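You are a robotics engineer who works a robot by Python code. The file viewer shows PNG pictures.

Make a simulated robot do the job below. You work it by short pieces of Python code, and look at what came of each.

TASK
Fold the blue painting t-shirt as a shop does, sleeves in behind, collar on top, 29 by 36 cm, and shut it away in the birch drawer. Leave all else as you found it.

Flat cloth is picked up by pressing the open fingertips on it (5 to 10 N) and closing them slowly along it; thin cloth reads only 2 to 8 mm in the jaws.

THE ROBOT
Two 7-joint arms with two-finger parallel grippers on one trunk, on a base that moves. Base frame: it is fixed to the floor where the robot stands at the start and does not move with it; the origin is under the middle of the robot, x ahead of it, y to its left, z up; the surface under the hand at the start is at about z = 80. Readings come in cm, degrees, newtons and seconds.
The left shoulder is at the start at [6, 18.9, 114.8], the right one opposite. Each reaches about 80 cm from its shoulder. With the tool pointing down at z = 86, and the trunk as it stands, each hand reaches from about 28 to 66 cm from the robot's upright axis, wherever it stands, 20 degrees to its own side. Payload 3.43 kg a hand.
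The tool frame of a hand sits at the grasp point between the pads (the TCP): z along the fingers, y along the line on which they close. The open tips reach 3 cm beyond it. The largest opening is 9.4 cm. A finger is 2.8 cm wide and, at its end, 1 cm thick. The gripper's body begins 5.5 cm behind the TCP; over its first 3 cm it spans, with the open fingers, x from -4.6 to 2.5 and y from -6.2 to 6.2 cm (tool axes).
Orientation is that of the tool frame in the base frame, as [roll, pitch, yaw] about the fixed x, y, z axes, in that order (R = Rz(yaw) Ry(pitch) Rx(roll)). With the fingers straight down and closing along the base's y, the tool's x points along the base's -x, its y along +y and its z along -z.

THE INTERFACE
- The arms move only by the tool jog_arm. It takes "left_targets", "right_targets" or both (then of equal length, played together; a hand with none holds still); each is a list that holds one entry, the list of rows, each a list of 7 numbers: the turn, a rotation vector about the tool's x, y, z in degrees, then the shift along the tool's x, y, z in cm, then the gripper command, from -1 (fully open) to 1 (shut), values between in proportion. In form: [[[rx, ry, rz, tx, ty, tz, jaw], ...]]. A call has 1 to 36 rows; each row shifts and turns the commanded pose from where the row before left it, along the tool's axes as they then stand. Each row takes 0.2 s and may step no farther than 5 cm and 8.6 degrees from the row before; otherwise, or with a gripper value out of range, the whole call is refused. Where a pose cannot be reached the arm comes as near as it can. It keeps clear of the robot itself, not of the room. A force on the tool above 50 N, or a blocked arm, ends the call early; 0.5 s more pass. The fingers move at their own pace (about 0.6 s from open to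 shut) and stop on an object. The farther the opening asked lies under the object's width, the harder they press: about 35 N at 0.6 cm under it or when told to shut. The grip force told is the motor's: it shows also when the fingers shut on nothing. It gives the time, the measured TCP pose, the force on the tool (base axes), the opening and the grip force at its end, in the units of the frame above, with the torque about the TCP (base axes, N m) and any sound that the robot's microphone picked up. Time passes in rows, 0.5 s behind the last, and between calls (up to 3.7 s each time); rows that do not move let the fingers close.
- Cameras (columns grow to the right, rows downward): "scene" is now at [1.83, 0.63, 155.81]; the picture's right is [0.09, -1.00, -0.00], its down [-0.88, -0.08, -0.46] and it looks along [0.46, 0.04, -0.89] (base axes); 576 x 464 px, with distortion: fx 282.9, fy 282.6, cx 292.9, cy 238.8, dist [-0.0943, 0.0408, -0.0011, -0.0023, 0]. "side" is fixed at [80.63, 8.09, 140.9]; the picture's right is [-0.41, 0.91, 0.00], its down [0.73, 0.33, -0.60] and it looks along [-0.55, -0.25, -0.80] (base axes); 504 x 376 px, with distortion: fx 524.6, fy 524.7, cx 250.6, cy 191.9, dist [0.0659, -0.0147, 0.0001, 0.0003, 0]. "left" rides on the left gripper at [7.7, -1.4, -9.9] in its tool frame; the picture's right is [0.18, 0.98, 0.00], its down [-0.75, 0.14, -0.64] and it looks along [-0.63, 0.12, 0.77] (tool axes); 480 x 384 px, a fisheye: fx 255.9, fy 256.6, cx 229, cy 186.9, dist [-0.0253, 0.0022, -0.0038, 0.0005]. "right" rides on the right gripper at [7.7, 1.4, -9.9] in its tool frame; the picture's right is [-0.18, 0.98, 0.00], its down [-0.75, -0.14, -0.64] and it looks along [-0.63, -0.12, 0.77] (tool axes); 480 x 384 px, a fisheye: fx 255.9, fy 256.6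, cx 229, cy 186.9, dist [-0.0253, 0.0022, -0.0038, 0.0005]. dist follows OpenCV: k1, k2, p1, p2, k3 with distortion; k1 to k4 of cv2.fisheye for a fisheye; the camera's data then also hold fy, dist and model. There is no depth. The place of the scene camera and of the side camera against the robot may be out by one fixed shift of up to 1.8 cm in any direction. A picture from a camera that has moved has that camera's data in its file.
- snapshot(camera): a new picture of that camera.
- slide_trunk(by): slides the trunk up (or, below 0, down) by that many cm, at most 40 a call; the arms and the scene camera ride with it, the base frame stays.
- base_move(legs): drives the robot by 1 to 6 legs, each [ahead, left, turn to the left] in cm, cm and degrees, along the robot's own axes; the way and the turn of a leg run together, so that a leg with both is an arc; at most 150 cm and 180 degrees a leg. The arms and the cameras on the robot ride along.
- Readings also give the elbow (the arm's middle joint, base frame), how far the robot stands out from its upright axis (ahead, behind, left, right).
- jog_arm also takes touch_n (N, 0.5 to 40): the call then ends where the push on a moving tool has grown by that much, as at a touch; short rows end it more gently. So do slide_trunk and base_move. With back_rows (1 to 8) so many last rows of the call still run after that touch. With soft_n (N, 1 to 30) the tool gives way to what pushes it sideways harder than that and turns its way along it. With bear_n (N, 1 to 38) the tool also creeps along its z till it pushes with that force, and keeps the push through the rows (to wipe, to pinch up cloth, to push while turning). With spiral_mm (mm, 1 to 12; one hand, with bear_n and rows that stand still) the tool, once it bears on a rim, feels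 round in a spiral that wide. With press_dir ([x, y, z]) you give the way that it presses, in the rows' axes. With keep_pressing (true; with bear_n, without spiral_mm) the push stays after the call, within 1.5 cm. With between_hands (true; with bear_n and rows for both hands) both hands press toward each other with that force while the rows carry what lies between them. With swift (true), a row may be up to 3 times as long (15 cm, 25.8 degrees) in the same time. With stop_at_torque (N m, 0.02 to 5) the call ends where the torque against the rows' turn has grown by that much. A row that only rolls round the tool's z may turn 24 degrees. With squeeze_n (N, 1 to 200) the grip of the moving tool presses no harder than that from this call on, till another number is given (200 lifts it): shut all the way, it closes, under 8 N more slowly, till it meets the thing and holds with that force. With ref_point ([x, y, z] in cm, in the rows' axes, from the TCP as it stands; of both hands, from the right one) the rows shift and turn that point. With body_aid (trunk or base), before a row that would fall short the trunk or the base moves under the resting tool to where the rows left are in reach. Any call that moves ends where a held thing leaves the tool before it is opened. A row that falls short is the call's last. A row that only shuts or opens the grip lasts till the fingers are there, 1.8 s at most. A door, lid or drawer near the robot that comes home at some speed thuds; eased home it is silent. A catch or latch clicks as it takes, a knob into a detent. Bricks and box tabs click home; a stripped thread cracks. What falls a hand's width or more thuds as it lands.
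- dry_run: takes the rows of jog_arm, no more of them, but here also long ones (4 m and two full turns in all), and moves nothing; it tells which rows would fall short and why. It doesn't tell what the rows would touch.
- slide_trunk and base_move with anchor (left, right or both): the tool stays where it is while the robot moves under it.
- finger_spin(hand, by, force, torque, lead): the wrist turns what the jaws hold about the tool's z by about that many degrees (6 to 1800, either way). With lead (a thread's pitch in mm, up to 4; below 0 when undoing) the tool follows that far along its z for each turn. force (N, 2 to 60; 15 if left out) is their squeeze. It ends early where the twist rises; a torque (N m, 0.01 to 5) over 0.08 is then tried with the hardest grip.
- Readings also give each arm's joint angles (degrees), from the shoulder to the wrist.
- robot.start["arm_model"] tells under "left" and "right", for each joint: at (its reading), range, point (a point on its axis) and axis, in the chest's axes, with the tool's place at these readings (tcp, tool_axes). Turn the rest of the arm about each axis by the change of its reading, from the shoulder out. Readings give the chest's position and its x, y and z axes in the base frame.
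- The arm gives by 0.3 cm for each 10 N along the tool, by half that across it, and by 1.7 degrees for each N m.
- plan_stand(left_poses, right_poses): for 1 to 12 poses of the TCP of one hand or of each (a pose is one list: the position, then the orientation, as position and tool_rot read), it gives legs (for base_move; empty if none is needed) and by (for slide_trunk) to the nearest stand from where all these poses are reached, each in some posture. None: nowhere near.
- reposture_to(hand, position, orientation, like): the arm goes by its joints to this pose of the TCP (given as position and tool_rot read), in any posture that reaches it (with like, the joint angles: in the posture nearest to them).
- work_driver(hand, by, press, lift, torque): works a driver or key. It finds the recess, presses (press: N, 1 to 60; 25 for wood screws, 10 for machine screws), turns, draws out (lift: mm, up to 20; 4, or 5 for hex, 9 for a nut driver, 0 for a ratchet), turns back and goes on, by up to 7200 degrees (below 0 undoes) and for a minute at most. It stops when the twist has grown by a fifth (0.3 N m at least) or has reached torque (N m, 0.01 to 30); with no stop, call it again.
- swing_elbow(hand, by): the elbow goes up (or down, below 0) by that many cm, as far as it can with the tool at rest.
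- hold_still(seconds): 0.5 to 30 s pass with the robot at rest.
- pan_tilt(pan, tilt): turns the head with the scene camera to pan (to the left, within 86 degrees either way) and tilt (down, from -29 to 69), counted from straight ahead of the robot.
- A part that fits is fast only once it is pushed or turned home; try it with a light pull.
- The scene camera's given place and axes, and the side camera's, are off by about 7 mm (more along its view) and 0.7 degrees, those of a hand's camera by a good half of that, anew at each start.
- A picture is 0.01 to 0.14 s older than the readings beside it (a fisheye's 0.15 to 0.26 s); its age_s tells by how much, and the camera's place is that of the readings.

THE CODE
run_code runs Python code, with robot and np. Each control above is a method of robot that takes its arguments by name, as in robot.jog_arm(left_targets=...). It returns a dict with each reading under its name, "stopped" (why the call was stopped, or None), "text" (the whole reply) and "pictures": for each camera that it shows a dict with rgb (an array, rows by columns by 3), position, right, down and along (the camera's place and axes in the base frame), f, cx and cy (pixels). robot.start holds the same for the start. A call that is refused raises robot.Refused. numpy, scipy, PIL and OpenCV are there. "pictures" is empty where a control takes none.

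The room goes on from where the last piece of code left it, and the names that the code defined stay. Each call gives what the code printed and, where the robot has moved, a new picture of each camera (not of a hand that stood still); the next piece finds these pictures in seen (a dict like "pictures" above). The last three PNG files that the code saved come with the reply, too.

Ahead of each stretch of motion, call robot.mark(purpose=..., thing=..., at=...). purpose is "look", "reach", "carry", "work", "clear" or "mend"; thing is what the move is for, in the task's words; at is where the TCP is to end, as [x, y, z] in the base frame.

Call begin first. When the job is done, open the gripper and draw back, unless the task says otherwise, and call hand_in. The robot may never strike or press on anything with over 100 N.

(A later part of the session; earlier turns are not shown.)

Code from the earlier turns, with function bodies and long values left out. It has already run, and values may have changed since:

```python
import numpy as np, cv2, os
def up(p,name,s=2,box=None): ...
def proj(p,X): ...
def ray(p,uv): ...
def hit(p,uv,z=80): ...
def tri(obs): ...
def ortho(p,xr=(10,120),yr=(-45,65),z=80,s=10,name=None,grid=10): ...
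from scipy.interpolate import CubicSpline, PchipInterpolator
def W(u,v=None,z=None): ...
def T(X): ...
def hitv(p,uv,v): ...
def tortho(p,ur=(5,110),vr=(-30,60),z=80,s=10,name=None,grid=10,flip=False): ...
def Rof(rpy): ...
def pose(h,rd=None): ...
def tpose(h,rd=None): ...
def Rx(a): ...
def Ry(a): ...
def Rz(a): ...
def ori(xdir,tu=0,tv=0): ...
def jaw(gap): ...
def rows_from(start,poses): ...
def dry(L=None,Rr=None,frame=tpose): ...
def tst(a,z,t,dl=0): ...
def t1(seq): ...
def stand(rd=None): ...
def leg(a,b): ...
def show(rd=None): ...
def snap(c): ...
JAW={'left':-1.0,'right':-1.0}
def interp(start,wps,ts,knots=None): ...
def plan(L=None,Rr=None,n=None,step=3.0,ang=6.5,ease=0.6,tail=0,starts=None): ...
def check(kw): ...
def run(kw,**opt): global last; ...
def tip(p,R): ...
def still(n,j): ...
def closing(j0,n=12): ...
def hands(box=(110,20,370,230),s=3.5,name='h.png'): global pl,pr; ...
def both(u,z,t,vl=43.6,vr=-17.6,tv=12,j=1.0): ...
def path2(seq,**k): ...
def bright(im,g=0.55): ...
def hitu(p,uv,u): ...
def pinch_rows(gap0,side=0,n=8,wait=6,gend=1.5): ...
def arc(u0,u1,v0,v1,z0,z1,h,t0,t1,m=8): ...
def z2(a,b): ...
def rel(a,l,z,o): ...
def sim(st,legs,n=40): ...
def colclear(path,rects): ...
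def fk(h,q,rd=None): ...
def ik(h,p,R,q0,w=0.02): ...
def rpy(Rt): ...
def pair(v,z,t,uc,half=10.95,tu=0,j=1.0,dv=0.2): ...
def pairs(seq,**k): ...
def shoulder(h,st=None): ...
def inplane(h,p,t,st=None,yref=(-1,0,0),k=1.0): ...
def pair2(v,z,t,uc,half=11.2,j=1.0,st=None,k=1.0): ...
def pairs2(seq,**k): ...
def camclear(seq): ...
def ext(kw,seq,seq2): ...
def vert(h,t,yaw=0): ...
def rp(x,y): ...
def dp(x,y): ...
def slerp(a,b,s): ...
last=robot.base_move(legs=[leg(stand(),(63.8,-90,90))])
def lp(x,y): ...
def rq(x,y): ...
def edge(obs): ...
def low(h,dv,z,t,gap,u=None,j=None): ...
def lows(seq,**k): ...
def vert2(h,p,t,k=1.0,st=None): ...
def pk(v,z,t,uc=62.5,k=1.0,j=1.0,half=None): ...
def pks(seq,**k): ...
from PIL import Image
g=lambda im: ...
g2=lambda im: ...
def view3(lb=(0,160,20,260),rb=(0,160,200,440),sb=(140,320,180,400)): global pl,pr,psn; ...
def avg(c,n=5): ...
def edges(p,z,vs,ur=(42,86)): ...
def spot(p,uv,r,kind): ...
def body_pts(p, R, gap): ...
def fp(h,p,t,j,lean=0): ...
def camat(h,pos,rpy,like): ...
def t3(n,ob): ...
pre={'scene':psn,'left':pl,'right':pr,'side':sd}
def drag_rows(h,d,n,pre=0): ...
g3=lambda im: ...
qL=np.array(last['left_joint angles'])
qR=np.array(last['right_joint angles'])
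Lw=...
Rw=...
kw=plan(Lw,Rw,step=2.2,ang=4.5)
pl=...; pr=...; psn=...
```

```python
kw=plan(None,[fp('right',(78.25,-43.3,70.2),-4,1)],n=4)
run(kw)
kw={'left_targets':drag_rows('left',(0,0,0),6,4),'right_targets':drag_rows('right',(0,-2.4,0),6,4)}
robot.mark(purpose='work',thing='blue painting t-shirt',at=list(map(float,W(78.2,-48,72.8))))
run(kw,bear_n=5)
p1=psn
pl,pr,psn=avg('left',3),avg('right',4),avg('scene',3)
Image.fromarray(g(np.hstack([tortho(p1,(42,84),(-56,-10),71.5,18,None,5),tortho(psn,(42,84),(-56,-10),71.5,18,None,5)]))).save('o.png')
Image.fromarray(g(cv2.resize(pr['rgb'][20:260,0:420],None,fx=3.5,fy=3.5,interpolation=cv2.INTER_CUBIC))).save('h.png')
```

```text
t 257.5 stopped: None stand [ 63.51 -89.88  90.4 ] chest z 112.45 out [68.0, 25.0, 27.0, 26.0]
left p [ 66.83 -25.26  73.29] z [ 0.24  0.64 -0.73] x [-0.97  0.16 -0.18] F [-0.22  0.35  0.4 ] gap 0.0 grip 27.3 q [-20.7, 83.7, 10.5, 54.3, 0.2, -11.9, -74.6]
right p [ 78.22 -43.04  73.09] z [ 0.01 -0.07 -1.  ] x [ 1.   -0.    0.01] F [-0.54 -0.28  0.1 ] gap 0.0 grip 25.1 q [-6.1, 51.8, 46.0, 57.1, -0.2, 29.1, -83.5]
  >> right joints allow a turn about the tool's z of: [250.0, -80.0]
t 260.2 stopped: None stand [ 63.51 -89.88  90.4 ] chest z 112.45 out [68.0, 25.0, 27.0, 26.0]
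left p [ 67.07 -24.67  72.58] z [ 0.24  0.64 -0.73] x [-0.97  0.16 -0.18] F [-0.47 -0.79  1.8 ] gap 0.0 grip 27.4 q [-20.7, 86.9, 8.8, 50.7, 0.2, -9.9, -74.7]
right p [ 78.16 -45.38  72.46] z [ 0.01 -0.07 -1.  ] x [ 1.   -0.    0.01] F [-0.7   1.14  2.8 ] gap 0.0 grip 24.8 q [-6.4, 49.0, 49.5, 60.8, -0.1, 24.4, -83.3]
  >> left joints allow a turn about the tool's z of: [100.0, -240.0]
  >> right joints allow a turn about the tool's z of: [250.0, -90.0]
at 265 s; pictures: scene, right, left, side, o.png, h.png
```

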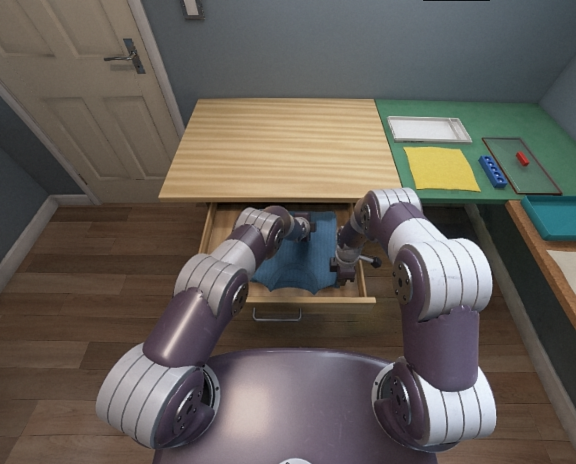

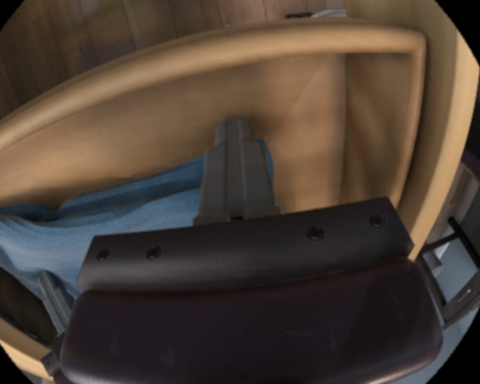

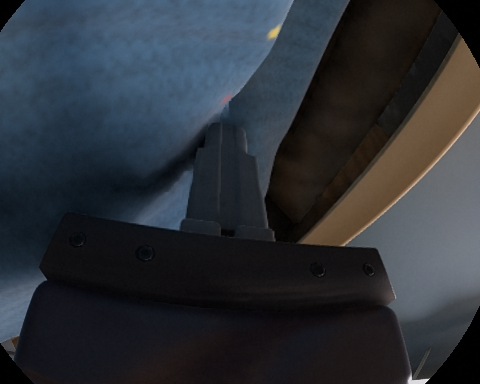

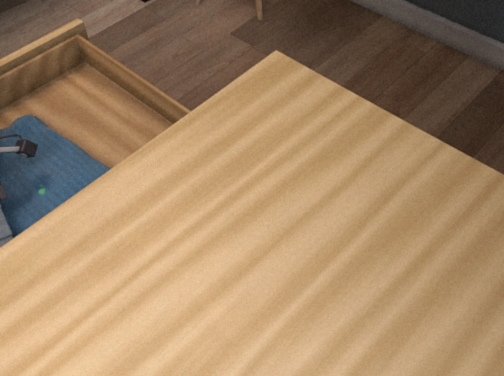

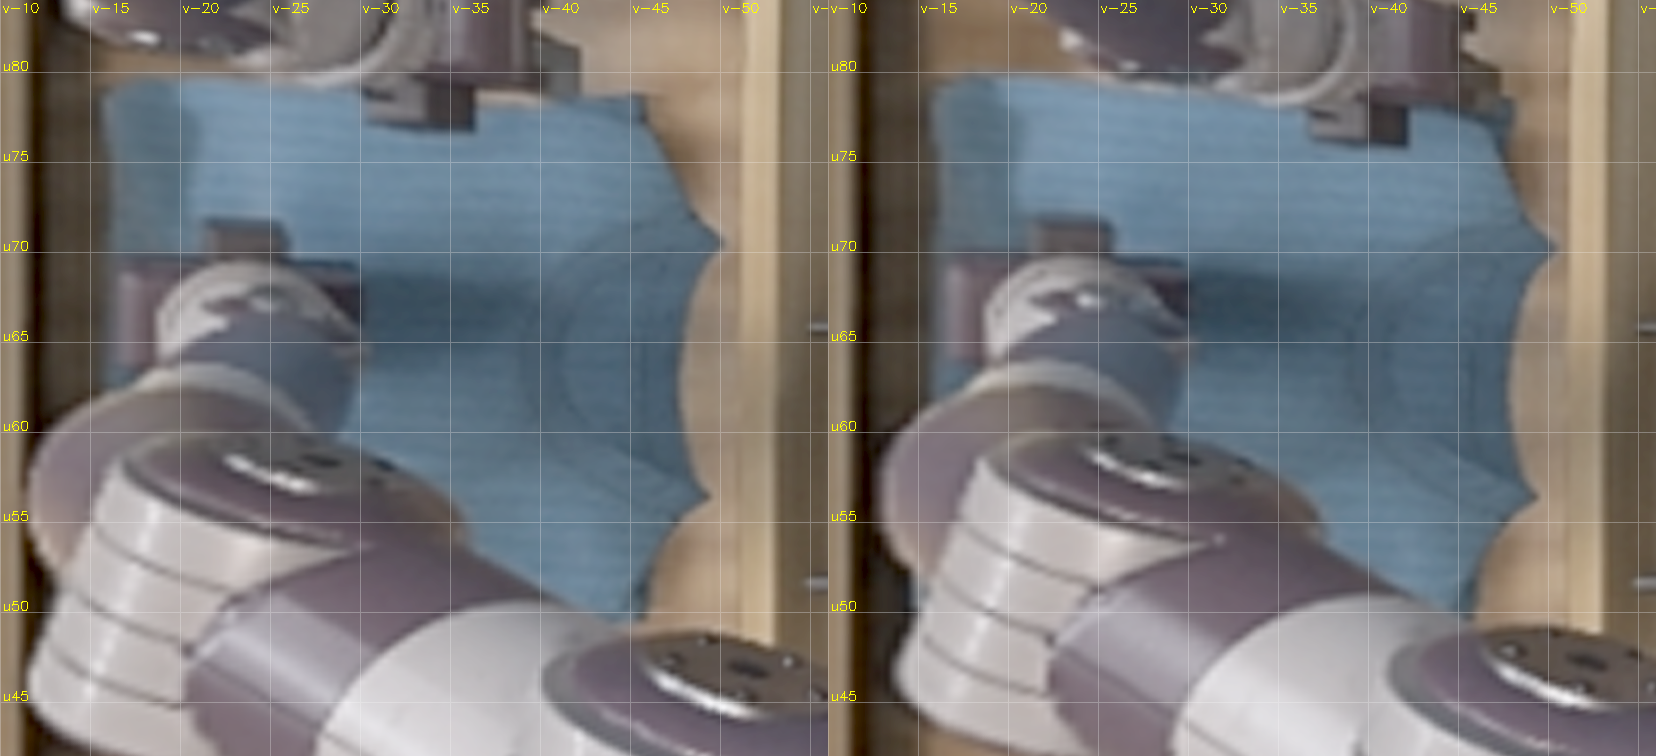

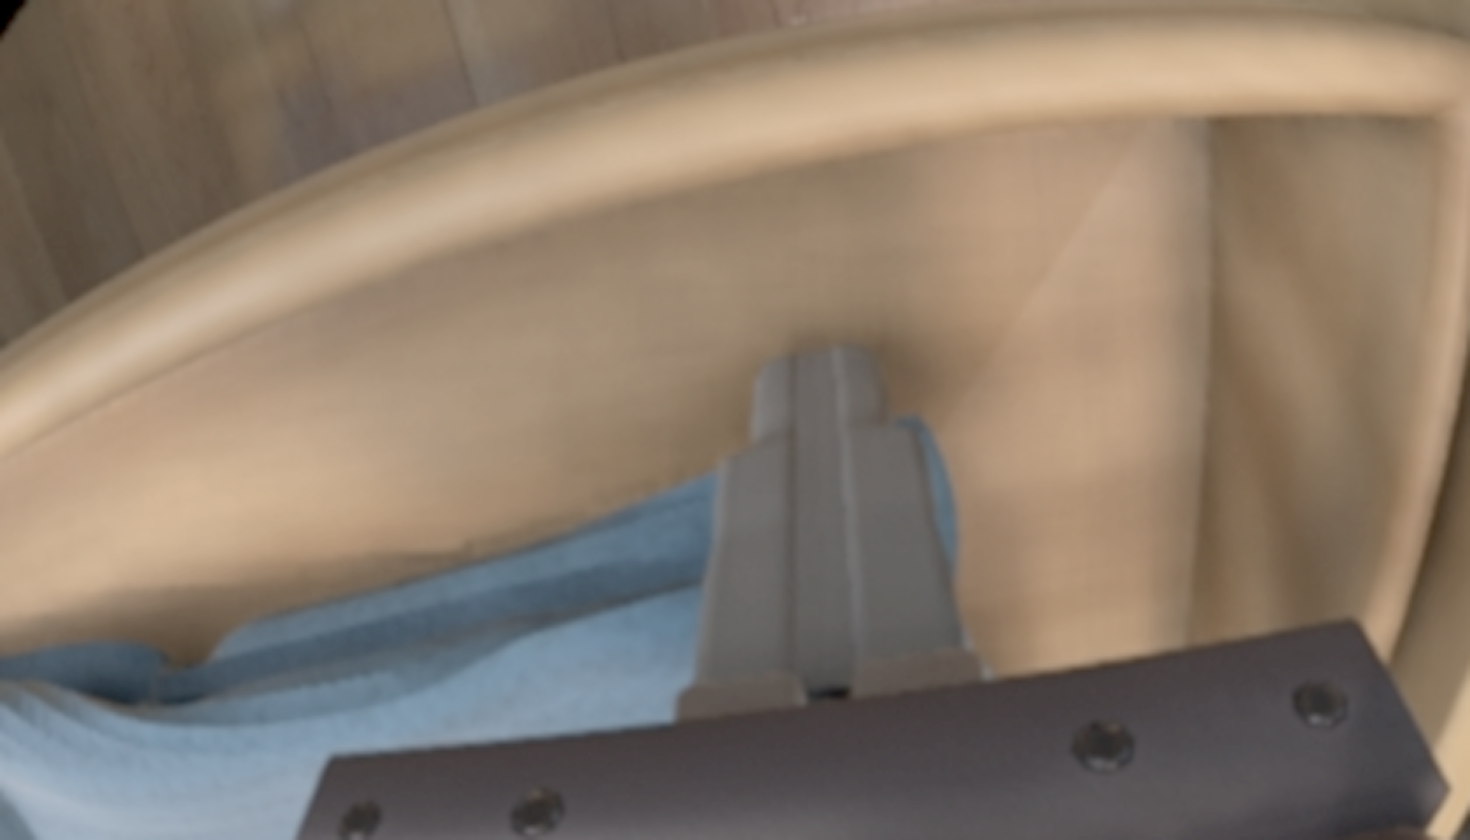

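```python
kw={'left_targets':drag_rows('left',(0,0,0),6,1),'right_targets':drag_rows('right',(0,-2.6,0),6,1)}
run(kw,bear_n=5)
p1=psn
pl,pr,psn=avg('left',3),avg('right',4),avg('scene',3)
Image.fromarray(g(np.hstack([tortho(p1,(42,84),(-56,-10),71.5,18,None,5),tortho(psn,(42,84),(-56,-10),71.5,18,None,5)]))).save('o.png')
Image.fromarray(g(cv2.resize(pr['rgb'][80:320,0:420],None,fx=3.5,fy=3.5,interpolation=cv2.INTER_CUBIC))).save('h.png')
```

```text
t 266.9 stopped: None stand [ 63.51 -89.88  90.4 ] chest z 112.46 out [68.0, 25.0, 27.0, 26.0]
left p [ 67.11 -24.46  72.53] z [ 0.24  0.64 -0.73] x [-0.97  0.16 -0.18] F [-0.19 -0.7   2.8 ] gap 0.0 grip 27.1 q [-20.7, 87.8, 8.3, 49.7, 0.2, -9.2, -74.6]
right p [ 78.15 -47.99  72.44] z [ 0.01 -0.07 -1.  ] x [ 1.   -0.    0.01] F [-0.38  2.09  4.7 ] gap 0.0 grip 24.8 q [-6.9, 45.0, 53.2, 65.5, 0.0, 20.0, -82.8]
  >> left joints allow a turn about the tool's z of: [100.0, -240.0]
  >> right joints allow a turn about the tool's z of: [250.0, -90.0]
at 267 s; pictures: scene, right, side, o.png, h.png
```

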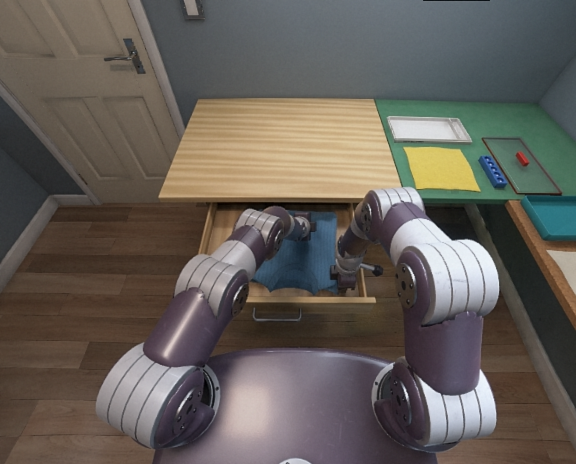

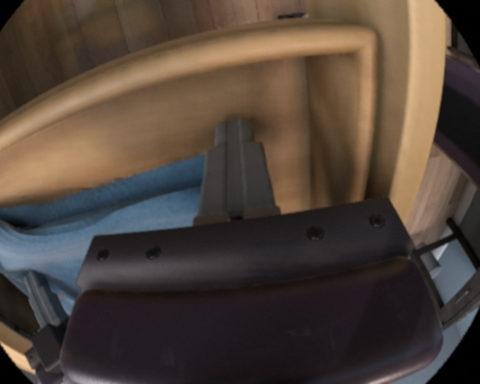

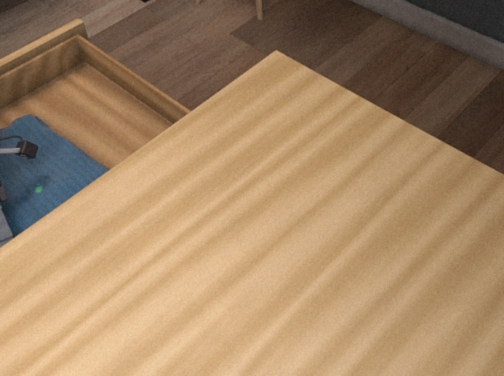

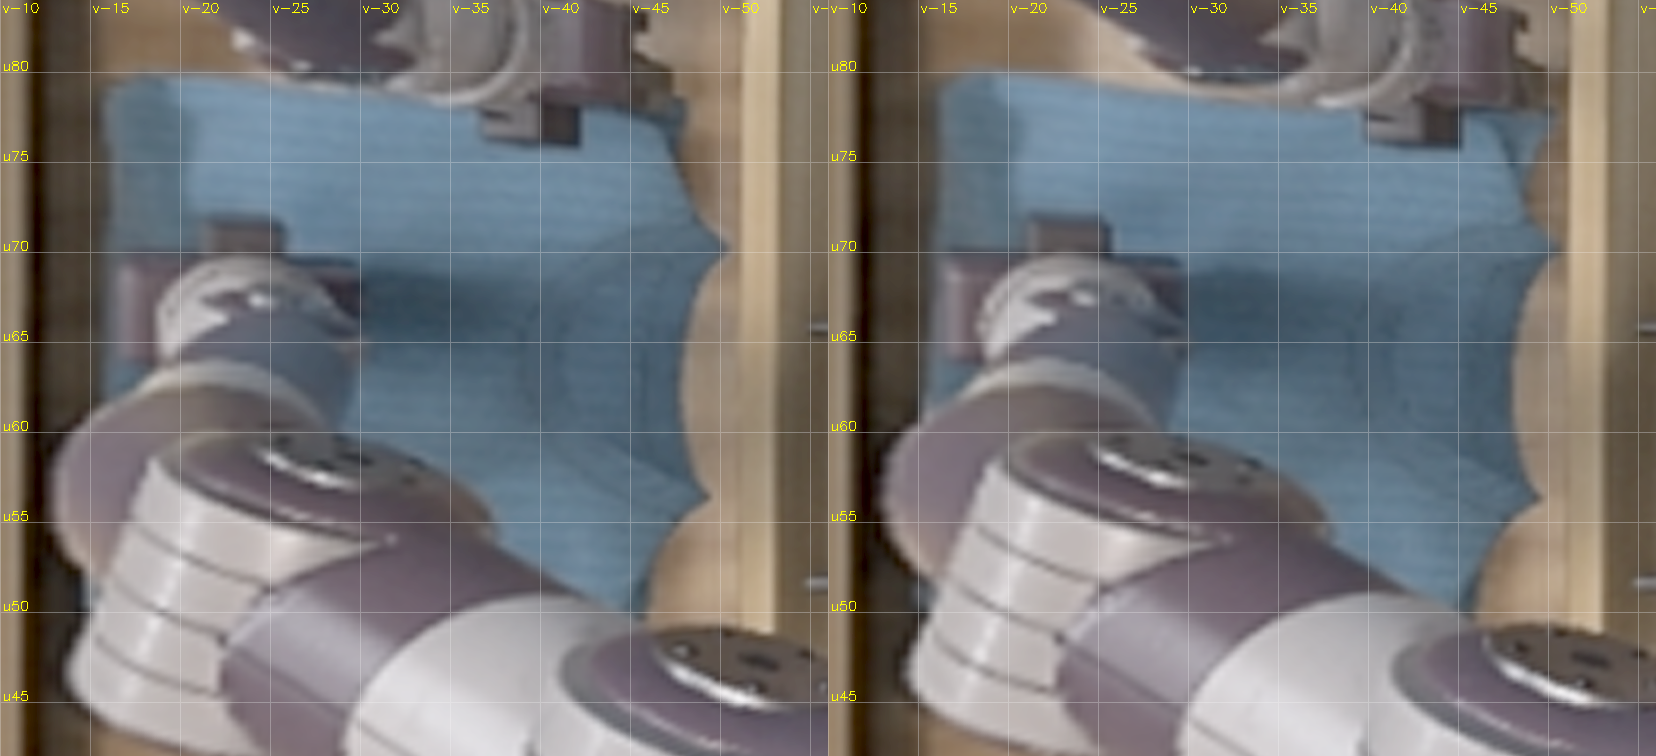

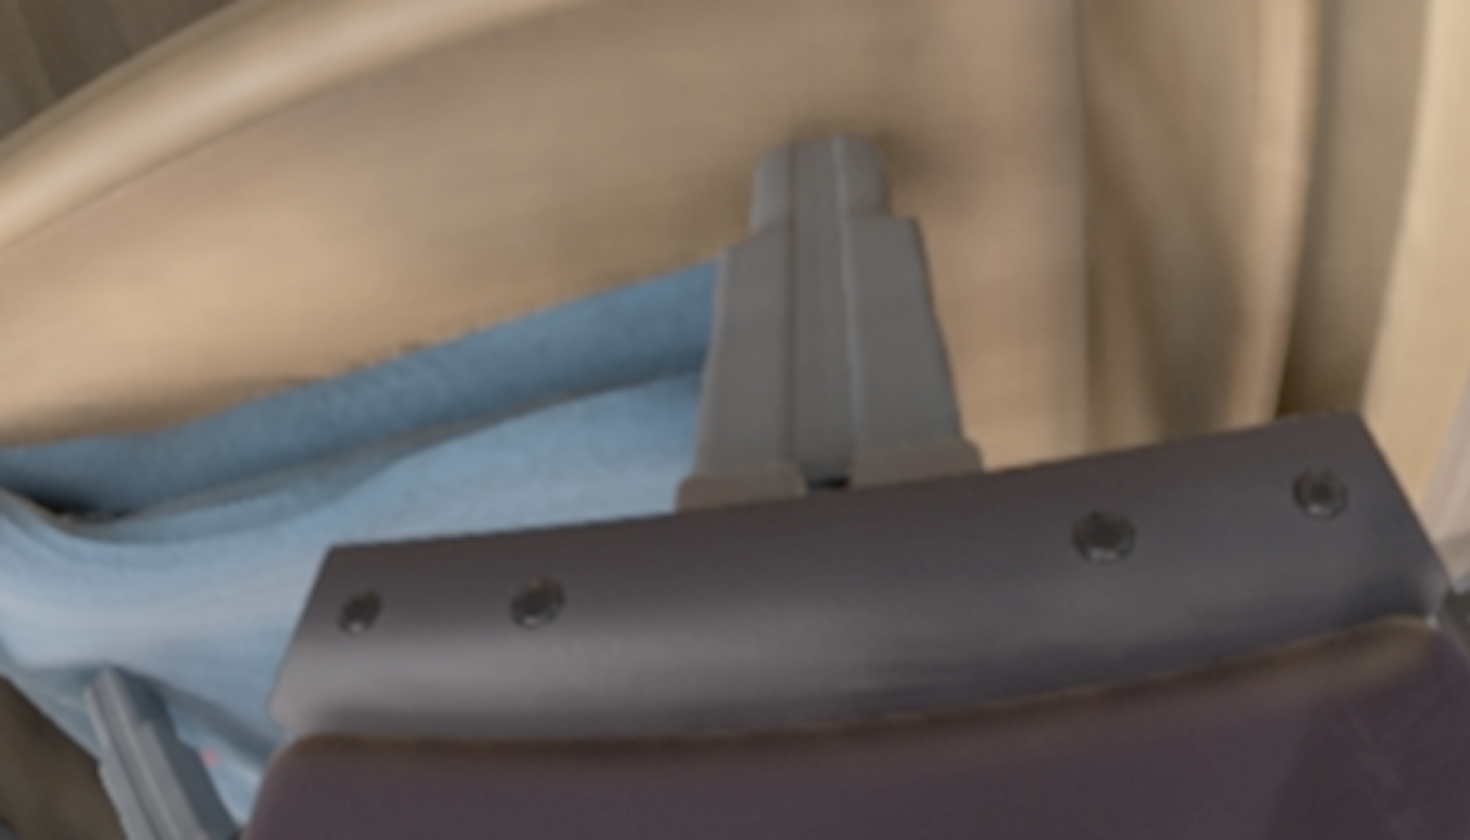

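```python
qL=np.array(last['left_joint angles']);qR=np.array(last['right_joint angles'])
Lw=[fp('left',(66.5,-23.8,74.5),43,1),fp('left',(55,-32,77),26,1),fp('left',(47.6,-42,76.3),-1,1),fp('left',(46.9,-44.8,73.4),-9,1)]
Rw=[fp('right',(78.4,-48.2,74.5),-2,1),fp('right',(75,-39,78),20,1),fp('right',(62,-26.5,75.5),42,1),fp('right',(58.5,-24.0,71.4),44,1)]
for h,w,q in(('left',Lw+[fp('left',(46.9,-44.8,69.3),-9,1),fp('left',(46.9,-49,69.3),-9,1)],qL),('right',Rw,qR)):
    for p,R,j in w:
        q,e=ik(h,p,R,q);B,F,C=body_pts(p+3*R[:,2],R,0)
        print(h,R[:,2].round(2),q.round(0),round(e,2),'low',B[:,2].min().round(1),'v',B[:,1].min().round(1),B[:,1].max().round(1),'u',B[:,0].min().round(1),B[:,0].max().round(1),'F',F[:,2].min().round(1),'cam',C.round(1))
kw=plan(Lw,Rw,step=2.5,ang=4.5)
if check(kw):
    robot.mark(purpose='reach',thing='blue painting t-shirt',at=list(map(float,W(*Lw[-1][0]))))
    run(kw)
    pl,pr,psn=avg('left',4),avg('right',3),avg('scene',3)
    Image.fromarray(g(np.hstack([tortho(psn,(42,84),(-56,-10),71.5,18,None,5),tortho(pl,(42,63),(-55,-30),70.3,36,None,1)]))).save('o.png')
    Image.fromarray(g(cv2.resize(pl['rgb'][20:260,60:480],None,fx=3.5,fy=3.5,interpolation=cv2.INTER_CUBIC))).save('h.png')
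```

```text
left [ 0.23  0.64 -0.73] [-20.  76.  12.  62.  -1. -13. -74.] 0.0 low 76.2 v -36.5 -24.2 u 61.4 69.0 F 73.6 cam [ 56.  -30.9  82.6]
left [ 0.09  0.43 -0.9 ] [-11.  57.  17.  84.  -2.  -5. -79.] 0.0 low 81.8 v -42.7 -30.0 u 51.5 58.8 F 76.5 cam [ 46.2 -37.3  88. ]
left [-0.   -0.02 -1.  ] [ -4.  55.  15.  88.  -0.  23. -86.] 0.0 low 84.7 v -48.1 -35.6 u 45.1 52.2 F 76.3 cam [ 39.9 -41.8  89.2]
left [-0.01 -0.16 -0.99] [ -3.  61.  14.  84.  -0.  30. -87.] 0.0 low 80.8 v -49.6 -36.9 u 44.5 51.6 F 73.2 cam [ 39.3 -42.8  86.2]
left [-0.01 -0.16 -0.99] [ -3.  68.  14.  79.  -0.  28. -87.] 0.0 low 76.7 v -49.6 -36.9 u 44.5 51.6 F 69.1 cam [ 39.3 -42.8  82.1]
left [-0.01 -0.16 -0.99] [ -4.  63.  19.  87.  -0.  20. -86.] 0.0 low 76.7 v -53.8 -41.1 u 44.5 51.6 F 69.1 cam [ 39.3 -47.   82.1]
right [ 0.   -0.03 -1.  ] [ -6.  34.  54.  73.   0.  20. -83.] 0.0 low 82.8 v -54.1 -41.6 u 73.8 80.9 F 74.5 cam [ 86.  -47.8  87.4]
right [-0.06  0.34 -0.94] [ -9.  30.  57.  71.  -0.   2. -81.] 0.0 low 83.8 v -48.8 -36.0 u 70.9 78.1 F 77.6 cam [ 83.4 -43.2  89.7]
right [-0.23  0.63 -0.74] [-20.  58.  45.  46.  -0. -11. -75.] 0.0 low 77.4 v -39.1 -26.8 u 59.4 67.0 F 74.6 cam [ 72.4 -33.5  83.8]
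right [-0.26  0.64 -0.72] [-22.  76.  33.  34.  -0.  -7. -74.] 0.0 low 72.9 v -36.8 -24.4 u 56.3 63.9 F 70.5 cam [ 69.3 -31.   79.2]
left_targets 20 max ang 4.4 step 3.0
right_targets 20 max ang 4.4 step 3.0
left hand would fall short: row 13, 14, 15, 16, 17, 18, 19, 20 (row 13: joint 5 at its end (1 is at the shoulder); short by 0.7 cm and 2.0 degrees; another posture of the arm reaches the last pose; with body_aid the robot looks for a place from which the rows are in reach)
at 267 s; pictures: scene, side
```

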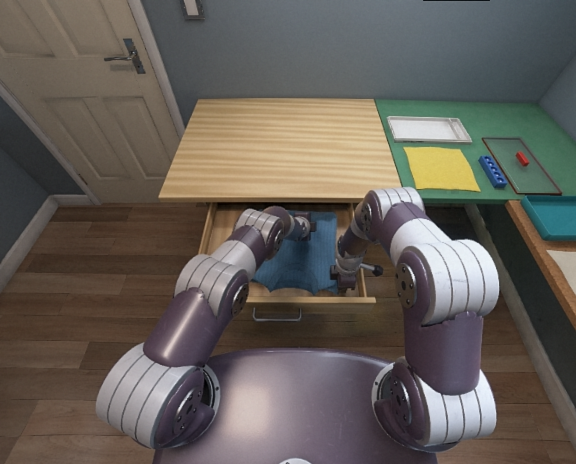

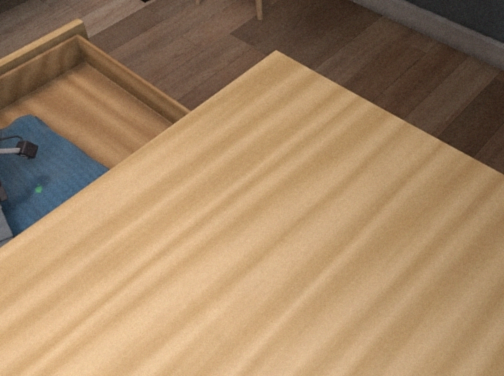

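```python
def tipnow(h):
    p,R=tpose(h);q=p+3*R[:,2]
    d=q[:2]-shoulder(h);d/=np.linalg.norm(d)
    return np.r_[q,np.degrees(np.arctan2(R[:2,2]@d,-R[2,2]))]
def dense(paths,n,knots=None,jaws=None,lean={'left':0,'right':0}):
    out={};s=np.arange(1,n+1)/n;ts=s-0.36*np.sin(2*np.pi*s)/(2*np.pi)
    for h,w in paths.items():
        A=np.array([tipnow(h)]+list(w),float);k=knots if knots is not None else np.linspace(0,1,len(A))
        X=PchipInterpolator(k,A,axis=0)(ts)
        j0=JAW[h];j1=(jaws or {}).get(h,j0)
        ps_=[fp(h,x[:3],x[3],j0+(j1-j0)*min(1,t*1.5),lean[h]) for x,t in zip(X,ts)]
        out[h+'_targets']=[rows_from(tpose(h),ps_)]
    return out
LP=[(66.5,-23.8,74.5,43),(55,-33,77,30),(47.6,-42,76.3,3),(46.9,-44.8,73.4,-6)]
RP=[(78.4,-48.2,74.5,-2),(75,-39,78,20),(62,-26.5,75.5,42),(58.5,-24.0,71.4,44)]
for ln in (0,0.2,-0.2,0.4,-0.4):
    kw=dense({'left':LP,'right':RP},20,[0,.13,.48,.84,1],lean={'left':ln,'right':0});print(ln,end=' ');check(kw)
```

```text
0 left_targets 20 max ang 5.3 step 3.0
right_targets 20 max ang 5.1 step 3.5
every row is in reach
0.2 left_targets 20 max ang 5.3 step 3.0
right_targets 20 max ang 5.1 step 3.5
left hand would fall short: row 13, 14, 15, 16, 17, 18, 19, 20 (row 13: the arm can't take that pose from this posture; short by 0.5 cm and 1.0 degrees; another posture of the arm reaches the last pose; with body_aid the robot looks for a place from which the rows are in reach)
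-0.2 left_targets 20 max ang 5.3 step 3.0
right_targets 20 max ang 5.1 step 3.5
every row is in reach
0.4 left_targets 20 max ang 5.3 step 3.0
right_targets 20 max ang 5.1 step 3.5
left hand would fall short: row 13, 14, 15, 16, 17, 18, 19, 20 (row 13: the arm can't take that pose from this posture; short by 0.5 cm and 1.0 degrees; another posture of the arm reaches the last pose; with body_aid the robot looks for a place from which the rows are in reach)
-0.4 left_targets 20 max ang 5.3 step 3.0
right_targets 20 max ang 5.1 step 3.5
every row is in reach
at 267 s; pictures: scene, side
```

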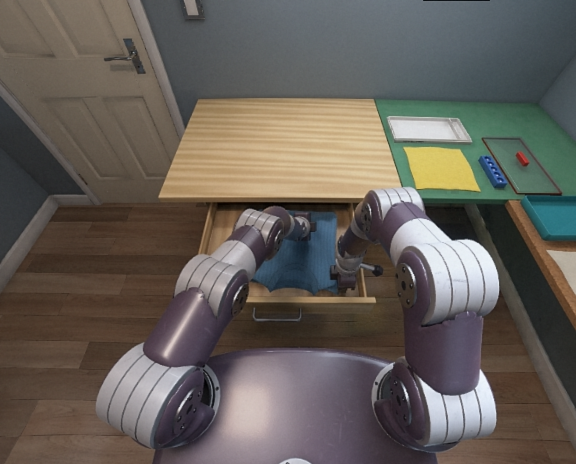

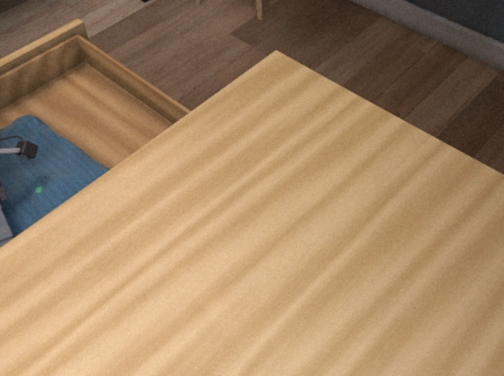

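```python
ok=[]
for ln in (-0.6,-0.9,-0.3):
    kw=dense({'left':LP,'right':RP},20,[0,.13,.48,.84,1],lean={'left':ln,'right':0});print(ln,end=' ');ok.append(check(kw))
if ok[-1]:
    robot.mark(purpose='reach',thing='blue painting t-shirt',at=list(map(float,W(46.9,-44.5,76.4))))
    run(kw)
    pl,pr,psn=avg('left',4),avg('right',3),avg('scene',3)
    Image.fromarray(g(np.hstack([tortho(psn,(42,84),(-56,-10),71.5,18,None,5),tortho(pl,(42,63),(-55,-30),70.3,36,None,1)]))).save('o.png')
    Image.fromarray(g(cv2.resize(pl['rgb'][20:260,60:480],None,fx=3.5,fy=3.5,interpolation=cv2.INTER_CUBIC))).save('h.png')
```

```text
-0.6 left_targets 20 max ang 5.3 step 3.0
right_targets 20 max ang 5.1 step 3.5
every row is in reach
-0.9 left_targets 20 max ang 5.3 step 3.0
right_targets 20 max ang 5.1 step 3.5
every row is in reach
-0.3 left_targets 20 max ang 5.3 step 3.0
right_targets 20 max ang 5.1 step 3.5
every row is in reach
t 271.4 stopped: None stand [ 63.51 -89.88  90.4 ] chest z 112.46 out [66.0, 25.0, 27.0, 27.0]
left p [ 46.76 -44.39  76.26] z [-0.01 -0.11 -0.99] x [-1.    0.01  0.01] F [-0.16  0.47  0.  ] gap 0.0 grip 27.2 q [-3.3, 57.9, 18.3, 85.1, -1.0, 24.6, -86.2]
right p [ 59.24 -26.03  73.31] z [-0.26  0.64 -0.72] x [ 0.97  0.18 -0.19] F [-0.22 -0.92  2.1 ] gap 0.0 grip 24.7 q [-21.9, 74.7, 37.2, 30.6, 0.6, -6.6, -74.7]
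  >> left joints allow a turn about the tool's z of: [80.0, -260.0]
  >> right joints allow a turn about the tool's z of: [360.0, -260.0]
at 272 s; pictures: scene, right, left, side, o.png, h.png
```

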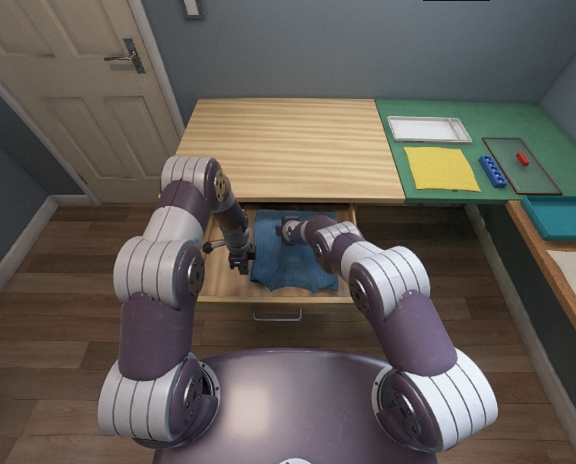

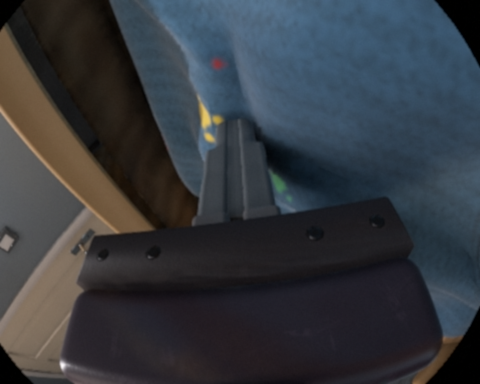

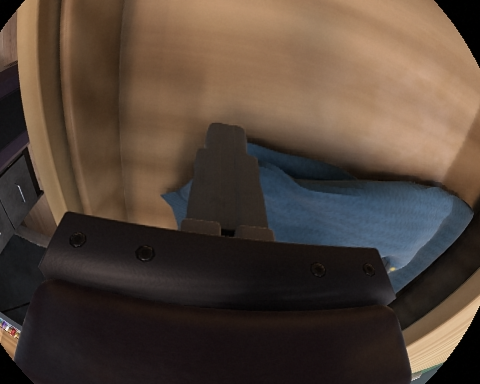

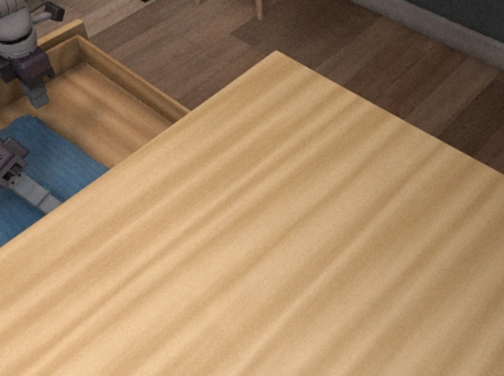

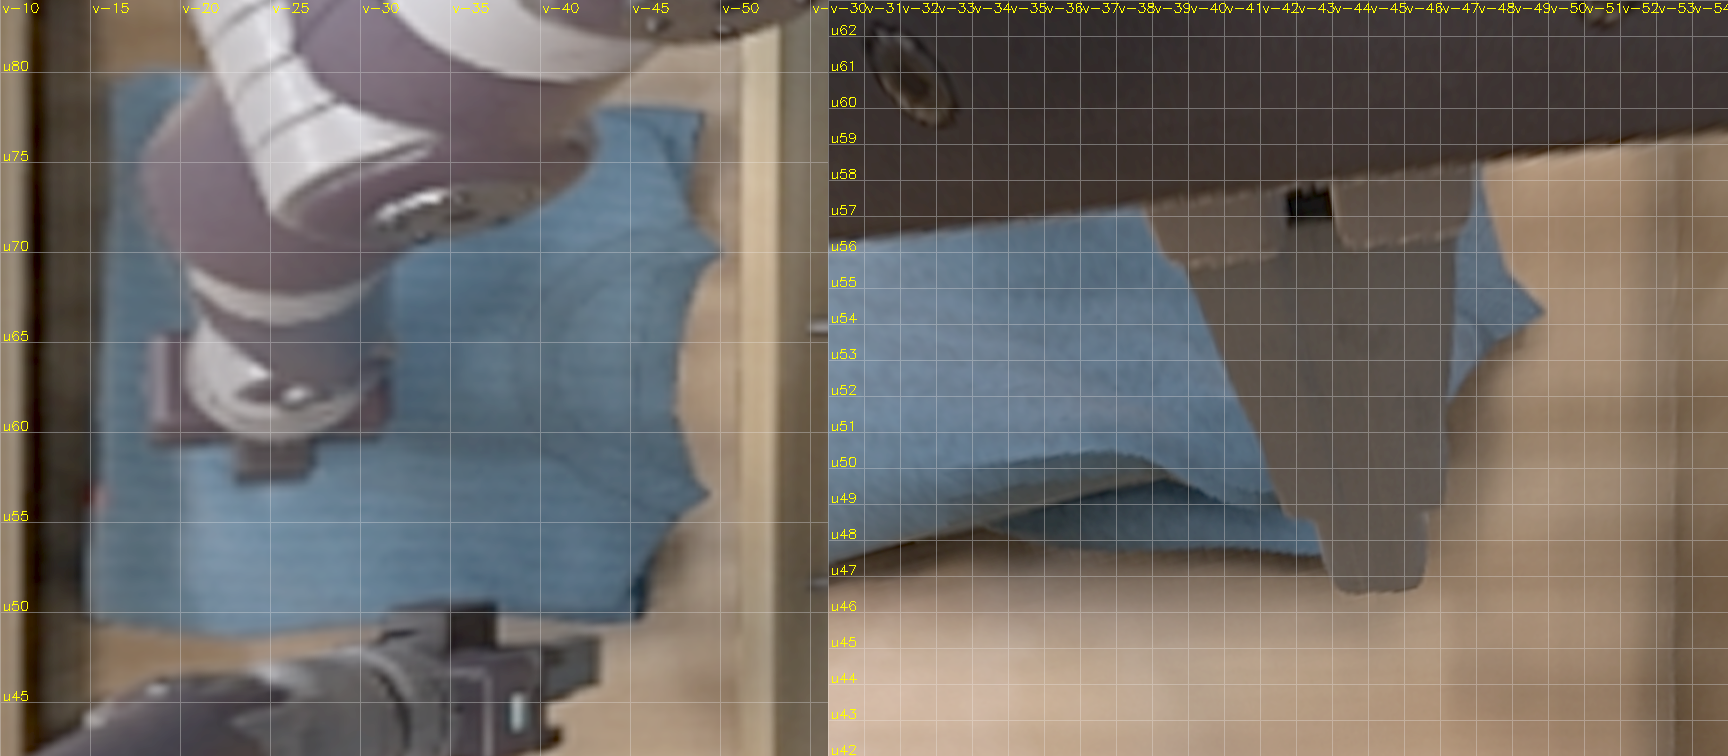

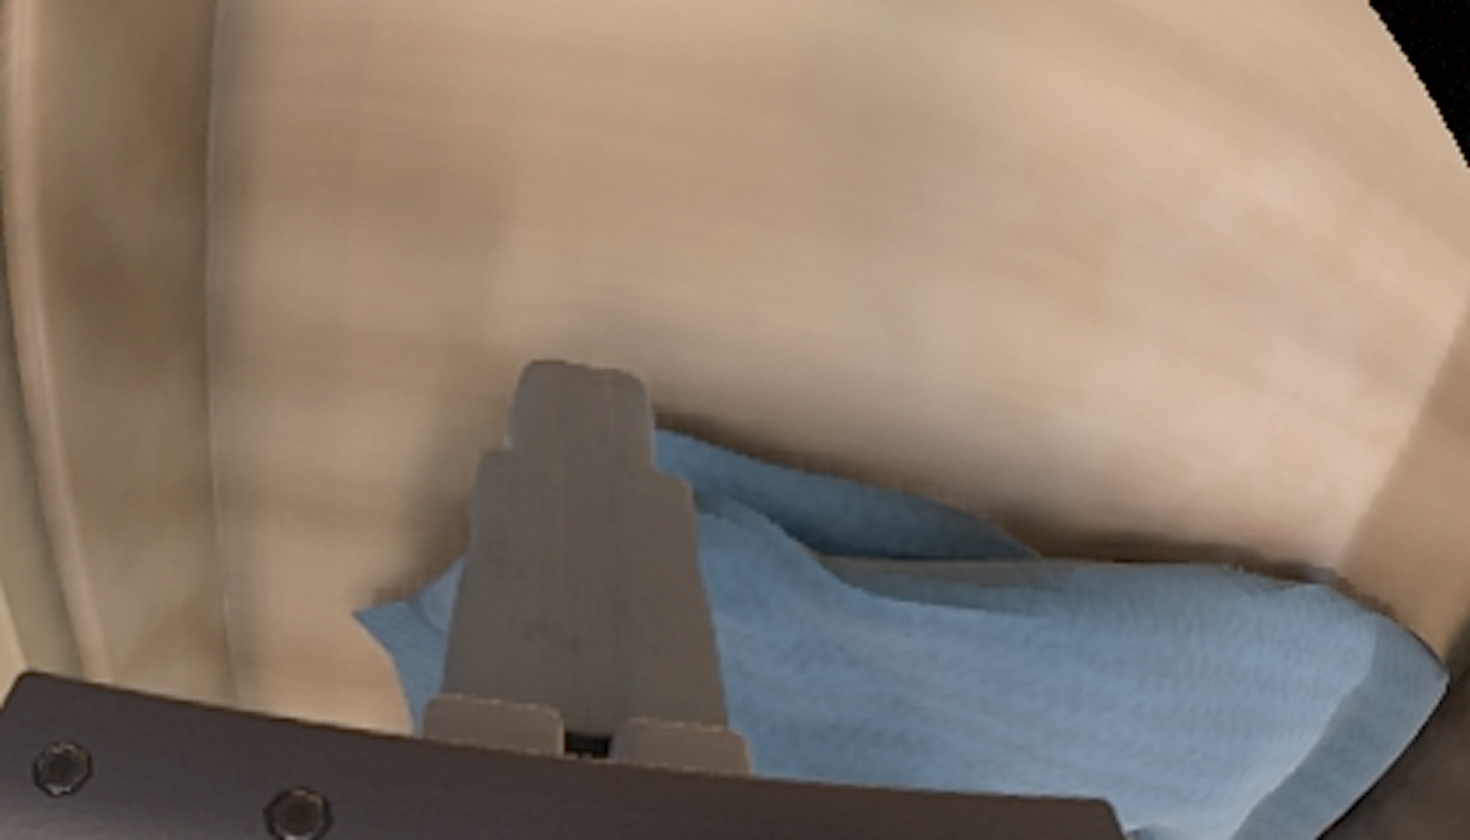

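```python
run(plan([fp('left',(47.55,-44.4,69.8),-6,1,-0.3)],None,n=4))
kw={'left_targets':drag_rows('left',(0,-2.2,0),6,3),'right_targets':drag_rows('right',(0,0,0),6,3)}
robot.mark(purpose='work',thing='blue painting t-shirt',at=list(map(float,W(47.5,-48.5,72.2))))
run(kw,bear_n=5)
p1=psn
pl,pr,psn=avg('left',4),avg('right',3),avg('scene',3)
Image.fromarray(g(np.hstack([tortho(p1,(42,84),(-56,-10),71.5,18,None,5),tortho(psn,(42,84),(-56,-10),71.5,18,None,5)]))).save('o.png')
Image.fromarray(g(cv2.resize(pl['rgb'][80:320,60:480],None,fx=3.5,fy=3.5,interpolation=cv2.INTER_CUBIC))).save('h.png')
```

```text
t 272.7 stopped: None stand [ 63.51 -89.88  90.4 ] chest z 112.45 out [66.0, 25.0, 27.0, 27.0]
left p [ 47.65 -44.01  72.8 ] z [-0.01 -0.11 -0.99] x [-1.    0.01  0.01] F [-0.22  0.35 -0.2 ] gap 0.0 grip 27.3 q [-4.4, 64.2, 18.2, 79.8, -0.8, 23.8, -85.2]
right p [ 59.25 -26.05  73.28] z [-0.26  0.64 -0.72] x [ 0.97  0.18 -0.19] F [-0.19 -1.01  2.8 ] gap 0.0 grip 24.9 q [-21.9, 74.7, 37.2, 30.7, 0.8, -6.7, -74.8]
  >> left joints allow a turn about the tool's z of: [80.0, -250.0]
t 275.2 stopped: None stand [ 63.51 -89.88  90.4 ] chest z 112.45 out [67.0, 25.0, 27.0, 27.0]
left p [ 47.64 -46.14  72.26] z [-0.01 -0.1  -0.99] x [-1.    0.01  0.01] F [0.13 2.15 3.7 ] gap 0.0 grip 27.4 q [-4.5, 62.4, 20.8, 83.5, -0.6, 19.0, -85.2]
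right p [ 59.23 -25.86  73.13] z [-0.26  0.64 -0.72] x [ 0.97  0.18 -0.19] F [-0.57 -2.09  3.4 ] gap 0.0 grip 25.2 q [-21.8, 75.7, 36.3, 30.1, 0.0, -6.1, -74.1]
  >> left joints allow a turn about the tool's z of: [80.0, -250.0]
  >> right joints allow a turn about the tool's z of: [360.0, -260.0]
at 278 s; pictures: scene, left, side, o.png, h.png
```

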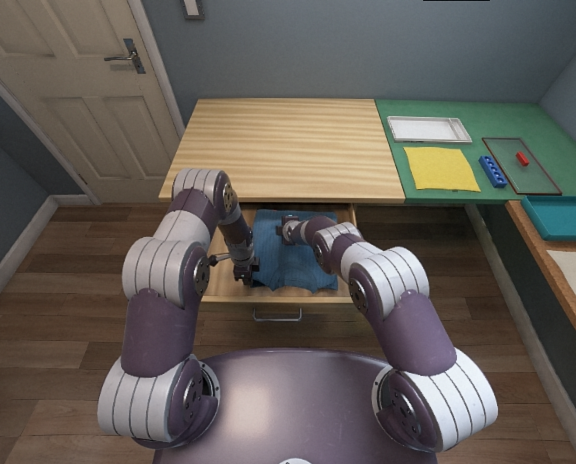

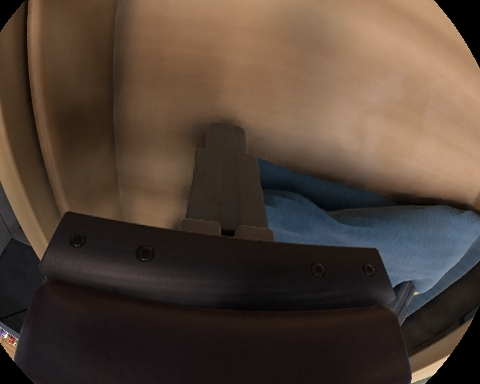

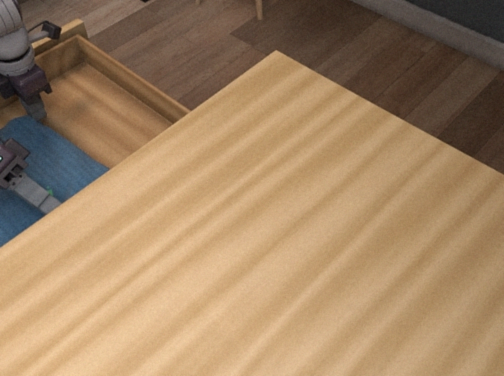

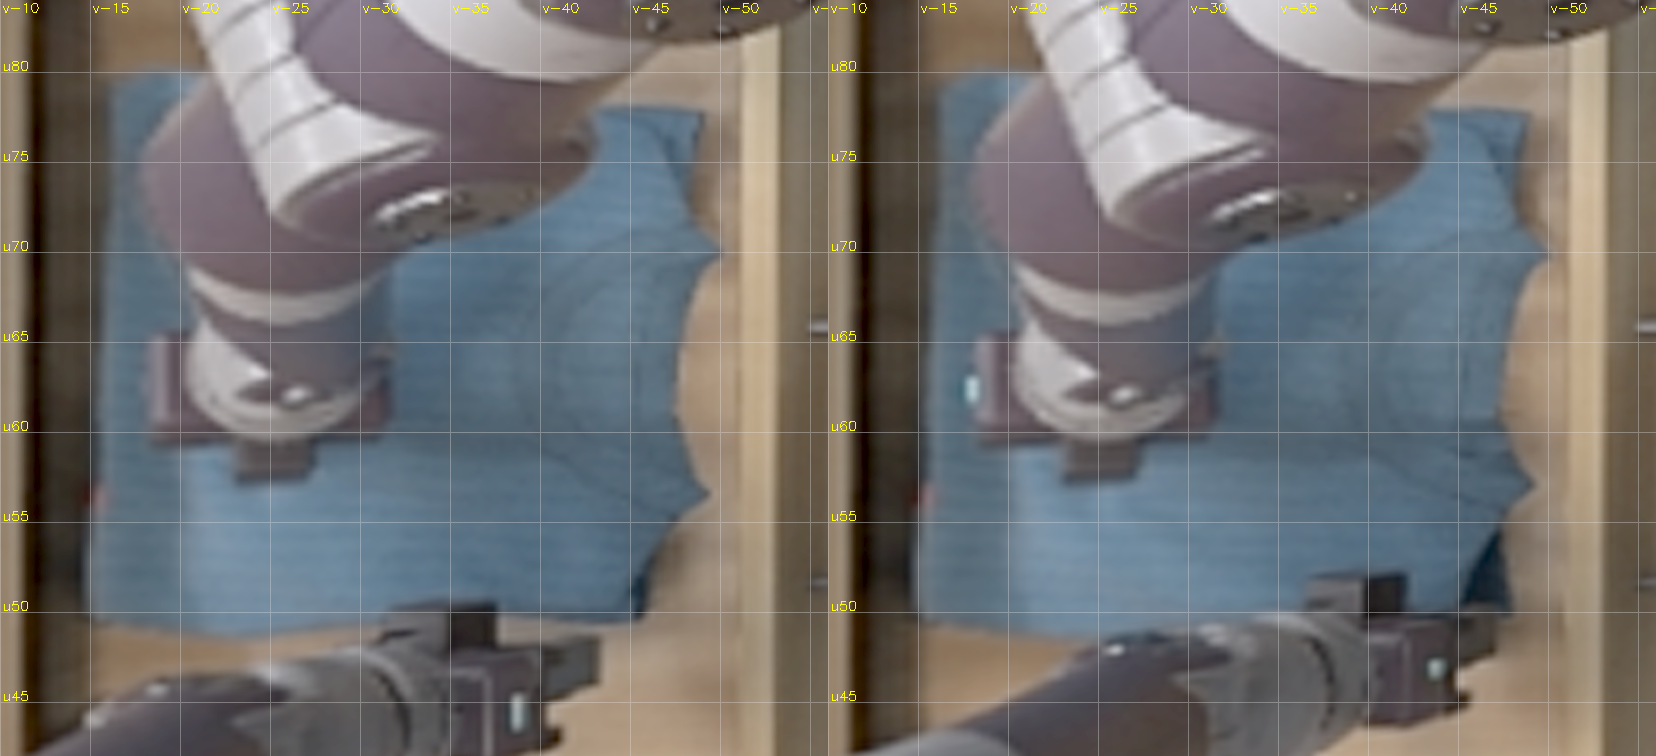

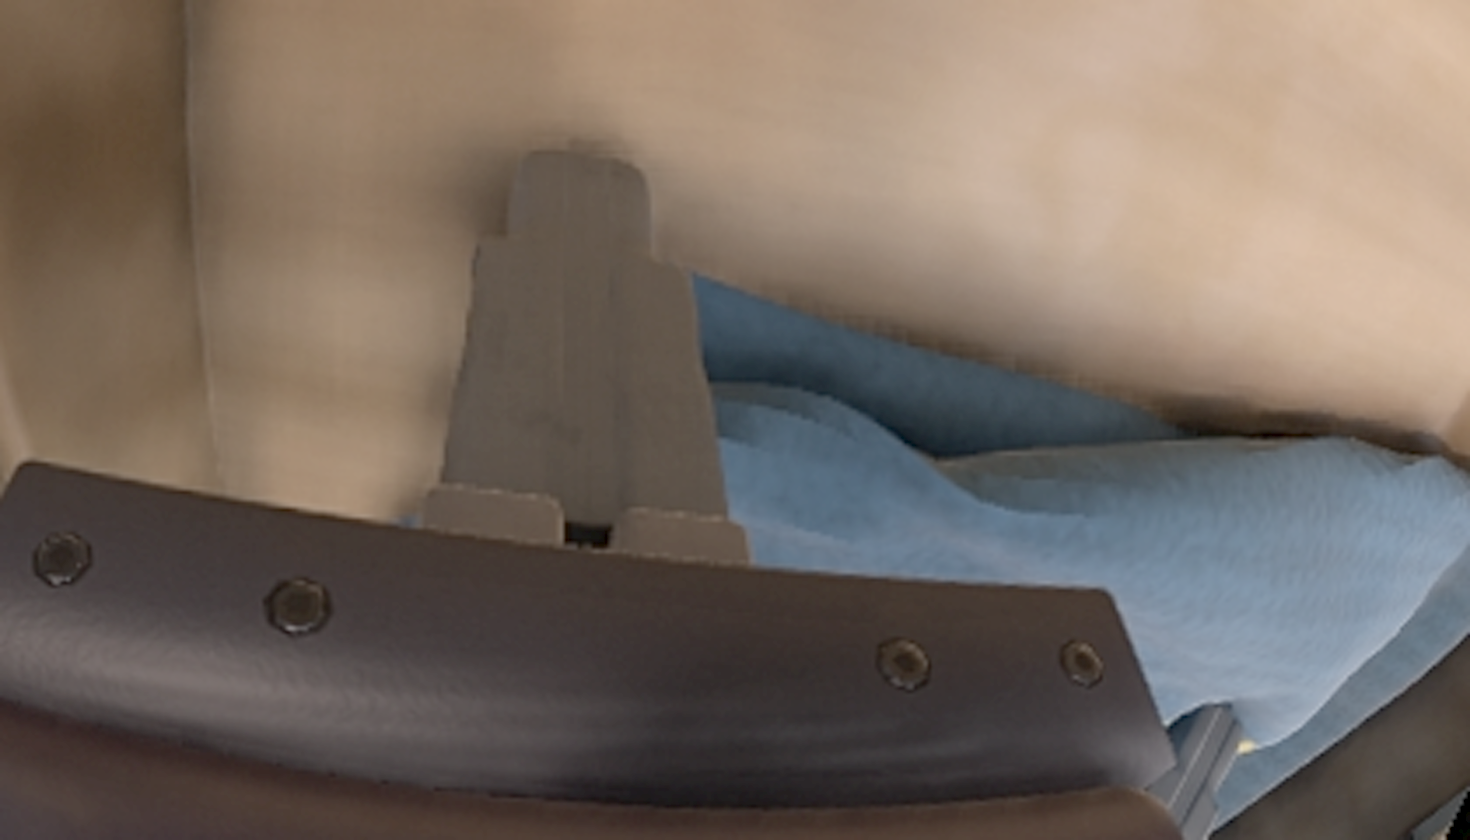

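```python
kw={'left_targets':drag_rows('left',(0,-2.4,0),6,1),'right_targets':drag_rows('right',(0,0,0),6,1)}
run(kw,bear_n=5)
p1=psn
pl,pr,psn=avg('left',4),avg('right',3),avg('scene',3)
Image.fromarray(g(np.hstack([tortho(p1,(42,84),(-56,-10),71.5,18,None,5),tortho(psn,(42,84),(-56,-10),71.5,18,None,5)]))).save('o.png')
Image.fromarray(g(cv2.resize(pl['rgb'][80:320,60:480],None,fx=3.5,fy=3.5,interpolation=cv2.INTER_CUBIC))).save('h.png')
```

```text
t 279.9 stopped: None stand [ 63.51 -89.88  90.4 ] chest z 112.45 out [67.0, 25.0, 27.0, 27.0]
left p [ 47.64 -48.61  72.27] z [-0.01 -0.1  -0.99] x [-1.    0.    0.01] F [0.06 2.34 3.1 ] gap 0.0 grip 27.1 q [-4.9, 59.5, 23.6, 88.1, -0.7, 14.5, -84.7]
right p [ 59.16 -25.76  73.04] z [-0.26  0.64 -0.72] x [ 0.97  0.18 -0.19] F [-0.63 -2.53  4.3 ] gap 0.0 grip 25.0 q [-21.8, 76.3, 35.8, 29.7, 0.1, -5.9, -74.3]
  >> left joints allow a turn about the tool's z of: [80.0, -250.0]
  >> right joints allow a turn about the tool's z of: [360.0, -260.0]
at 280 s; pictures: scene, left, side, o.png, h.png
```

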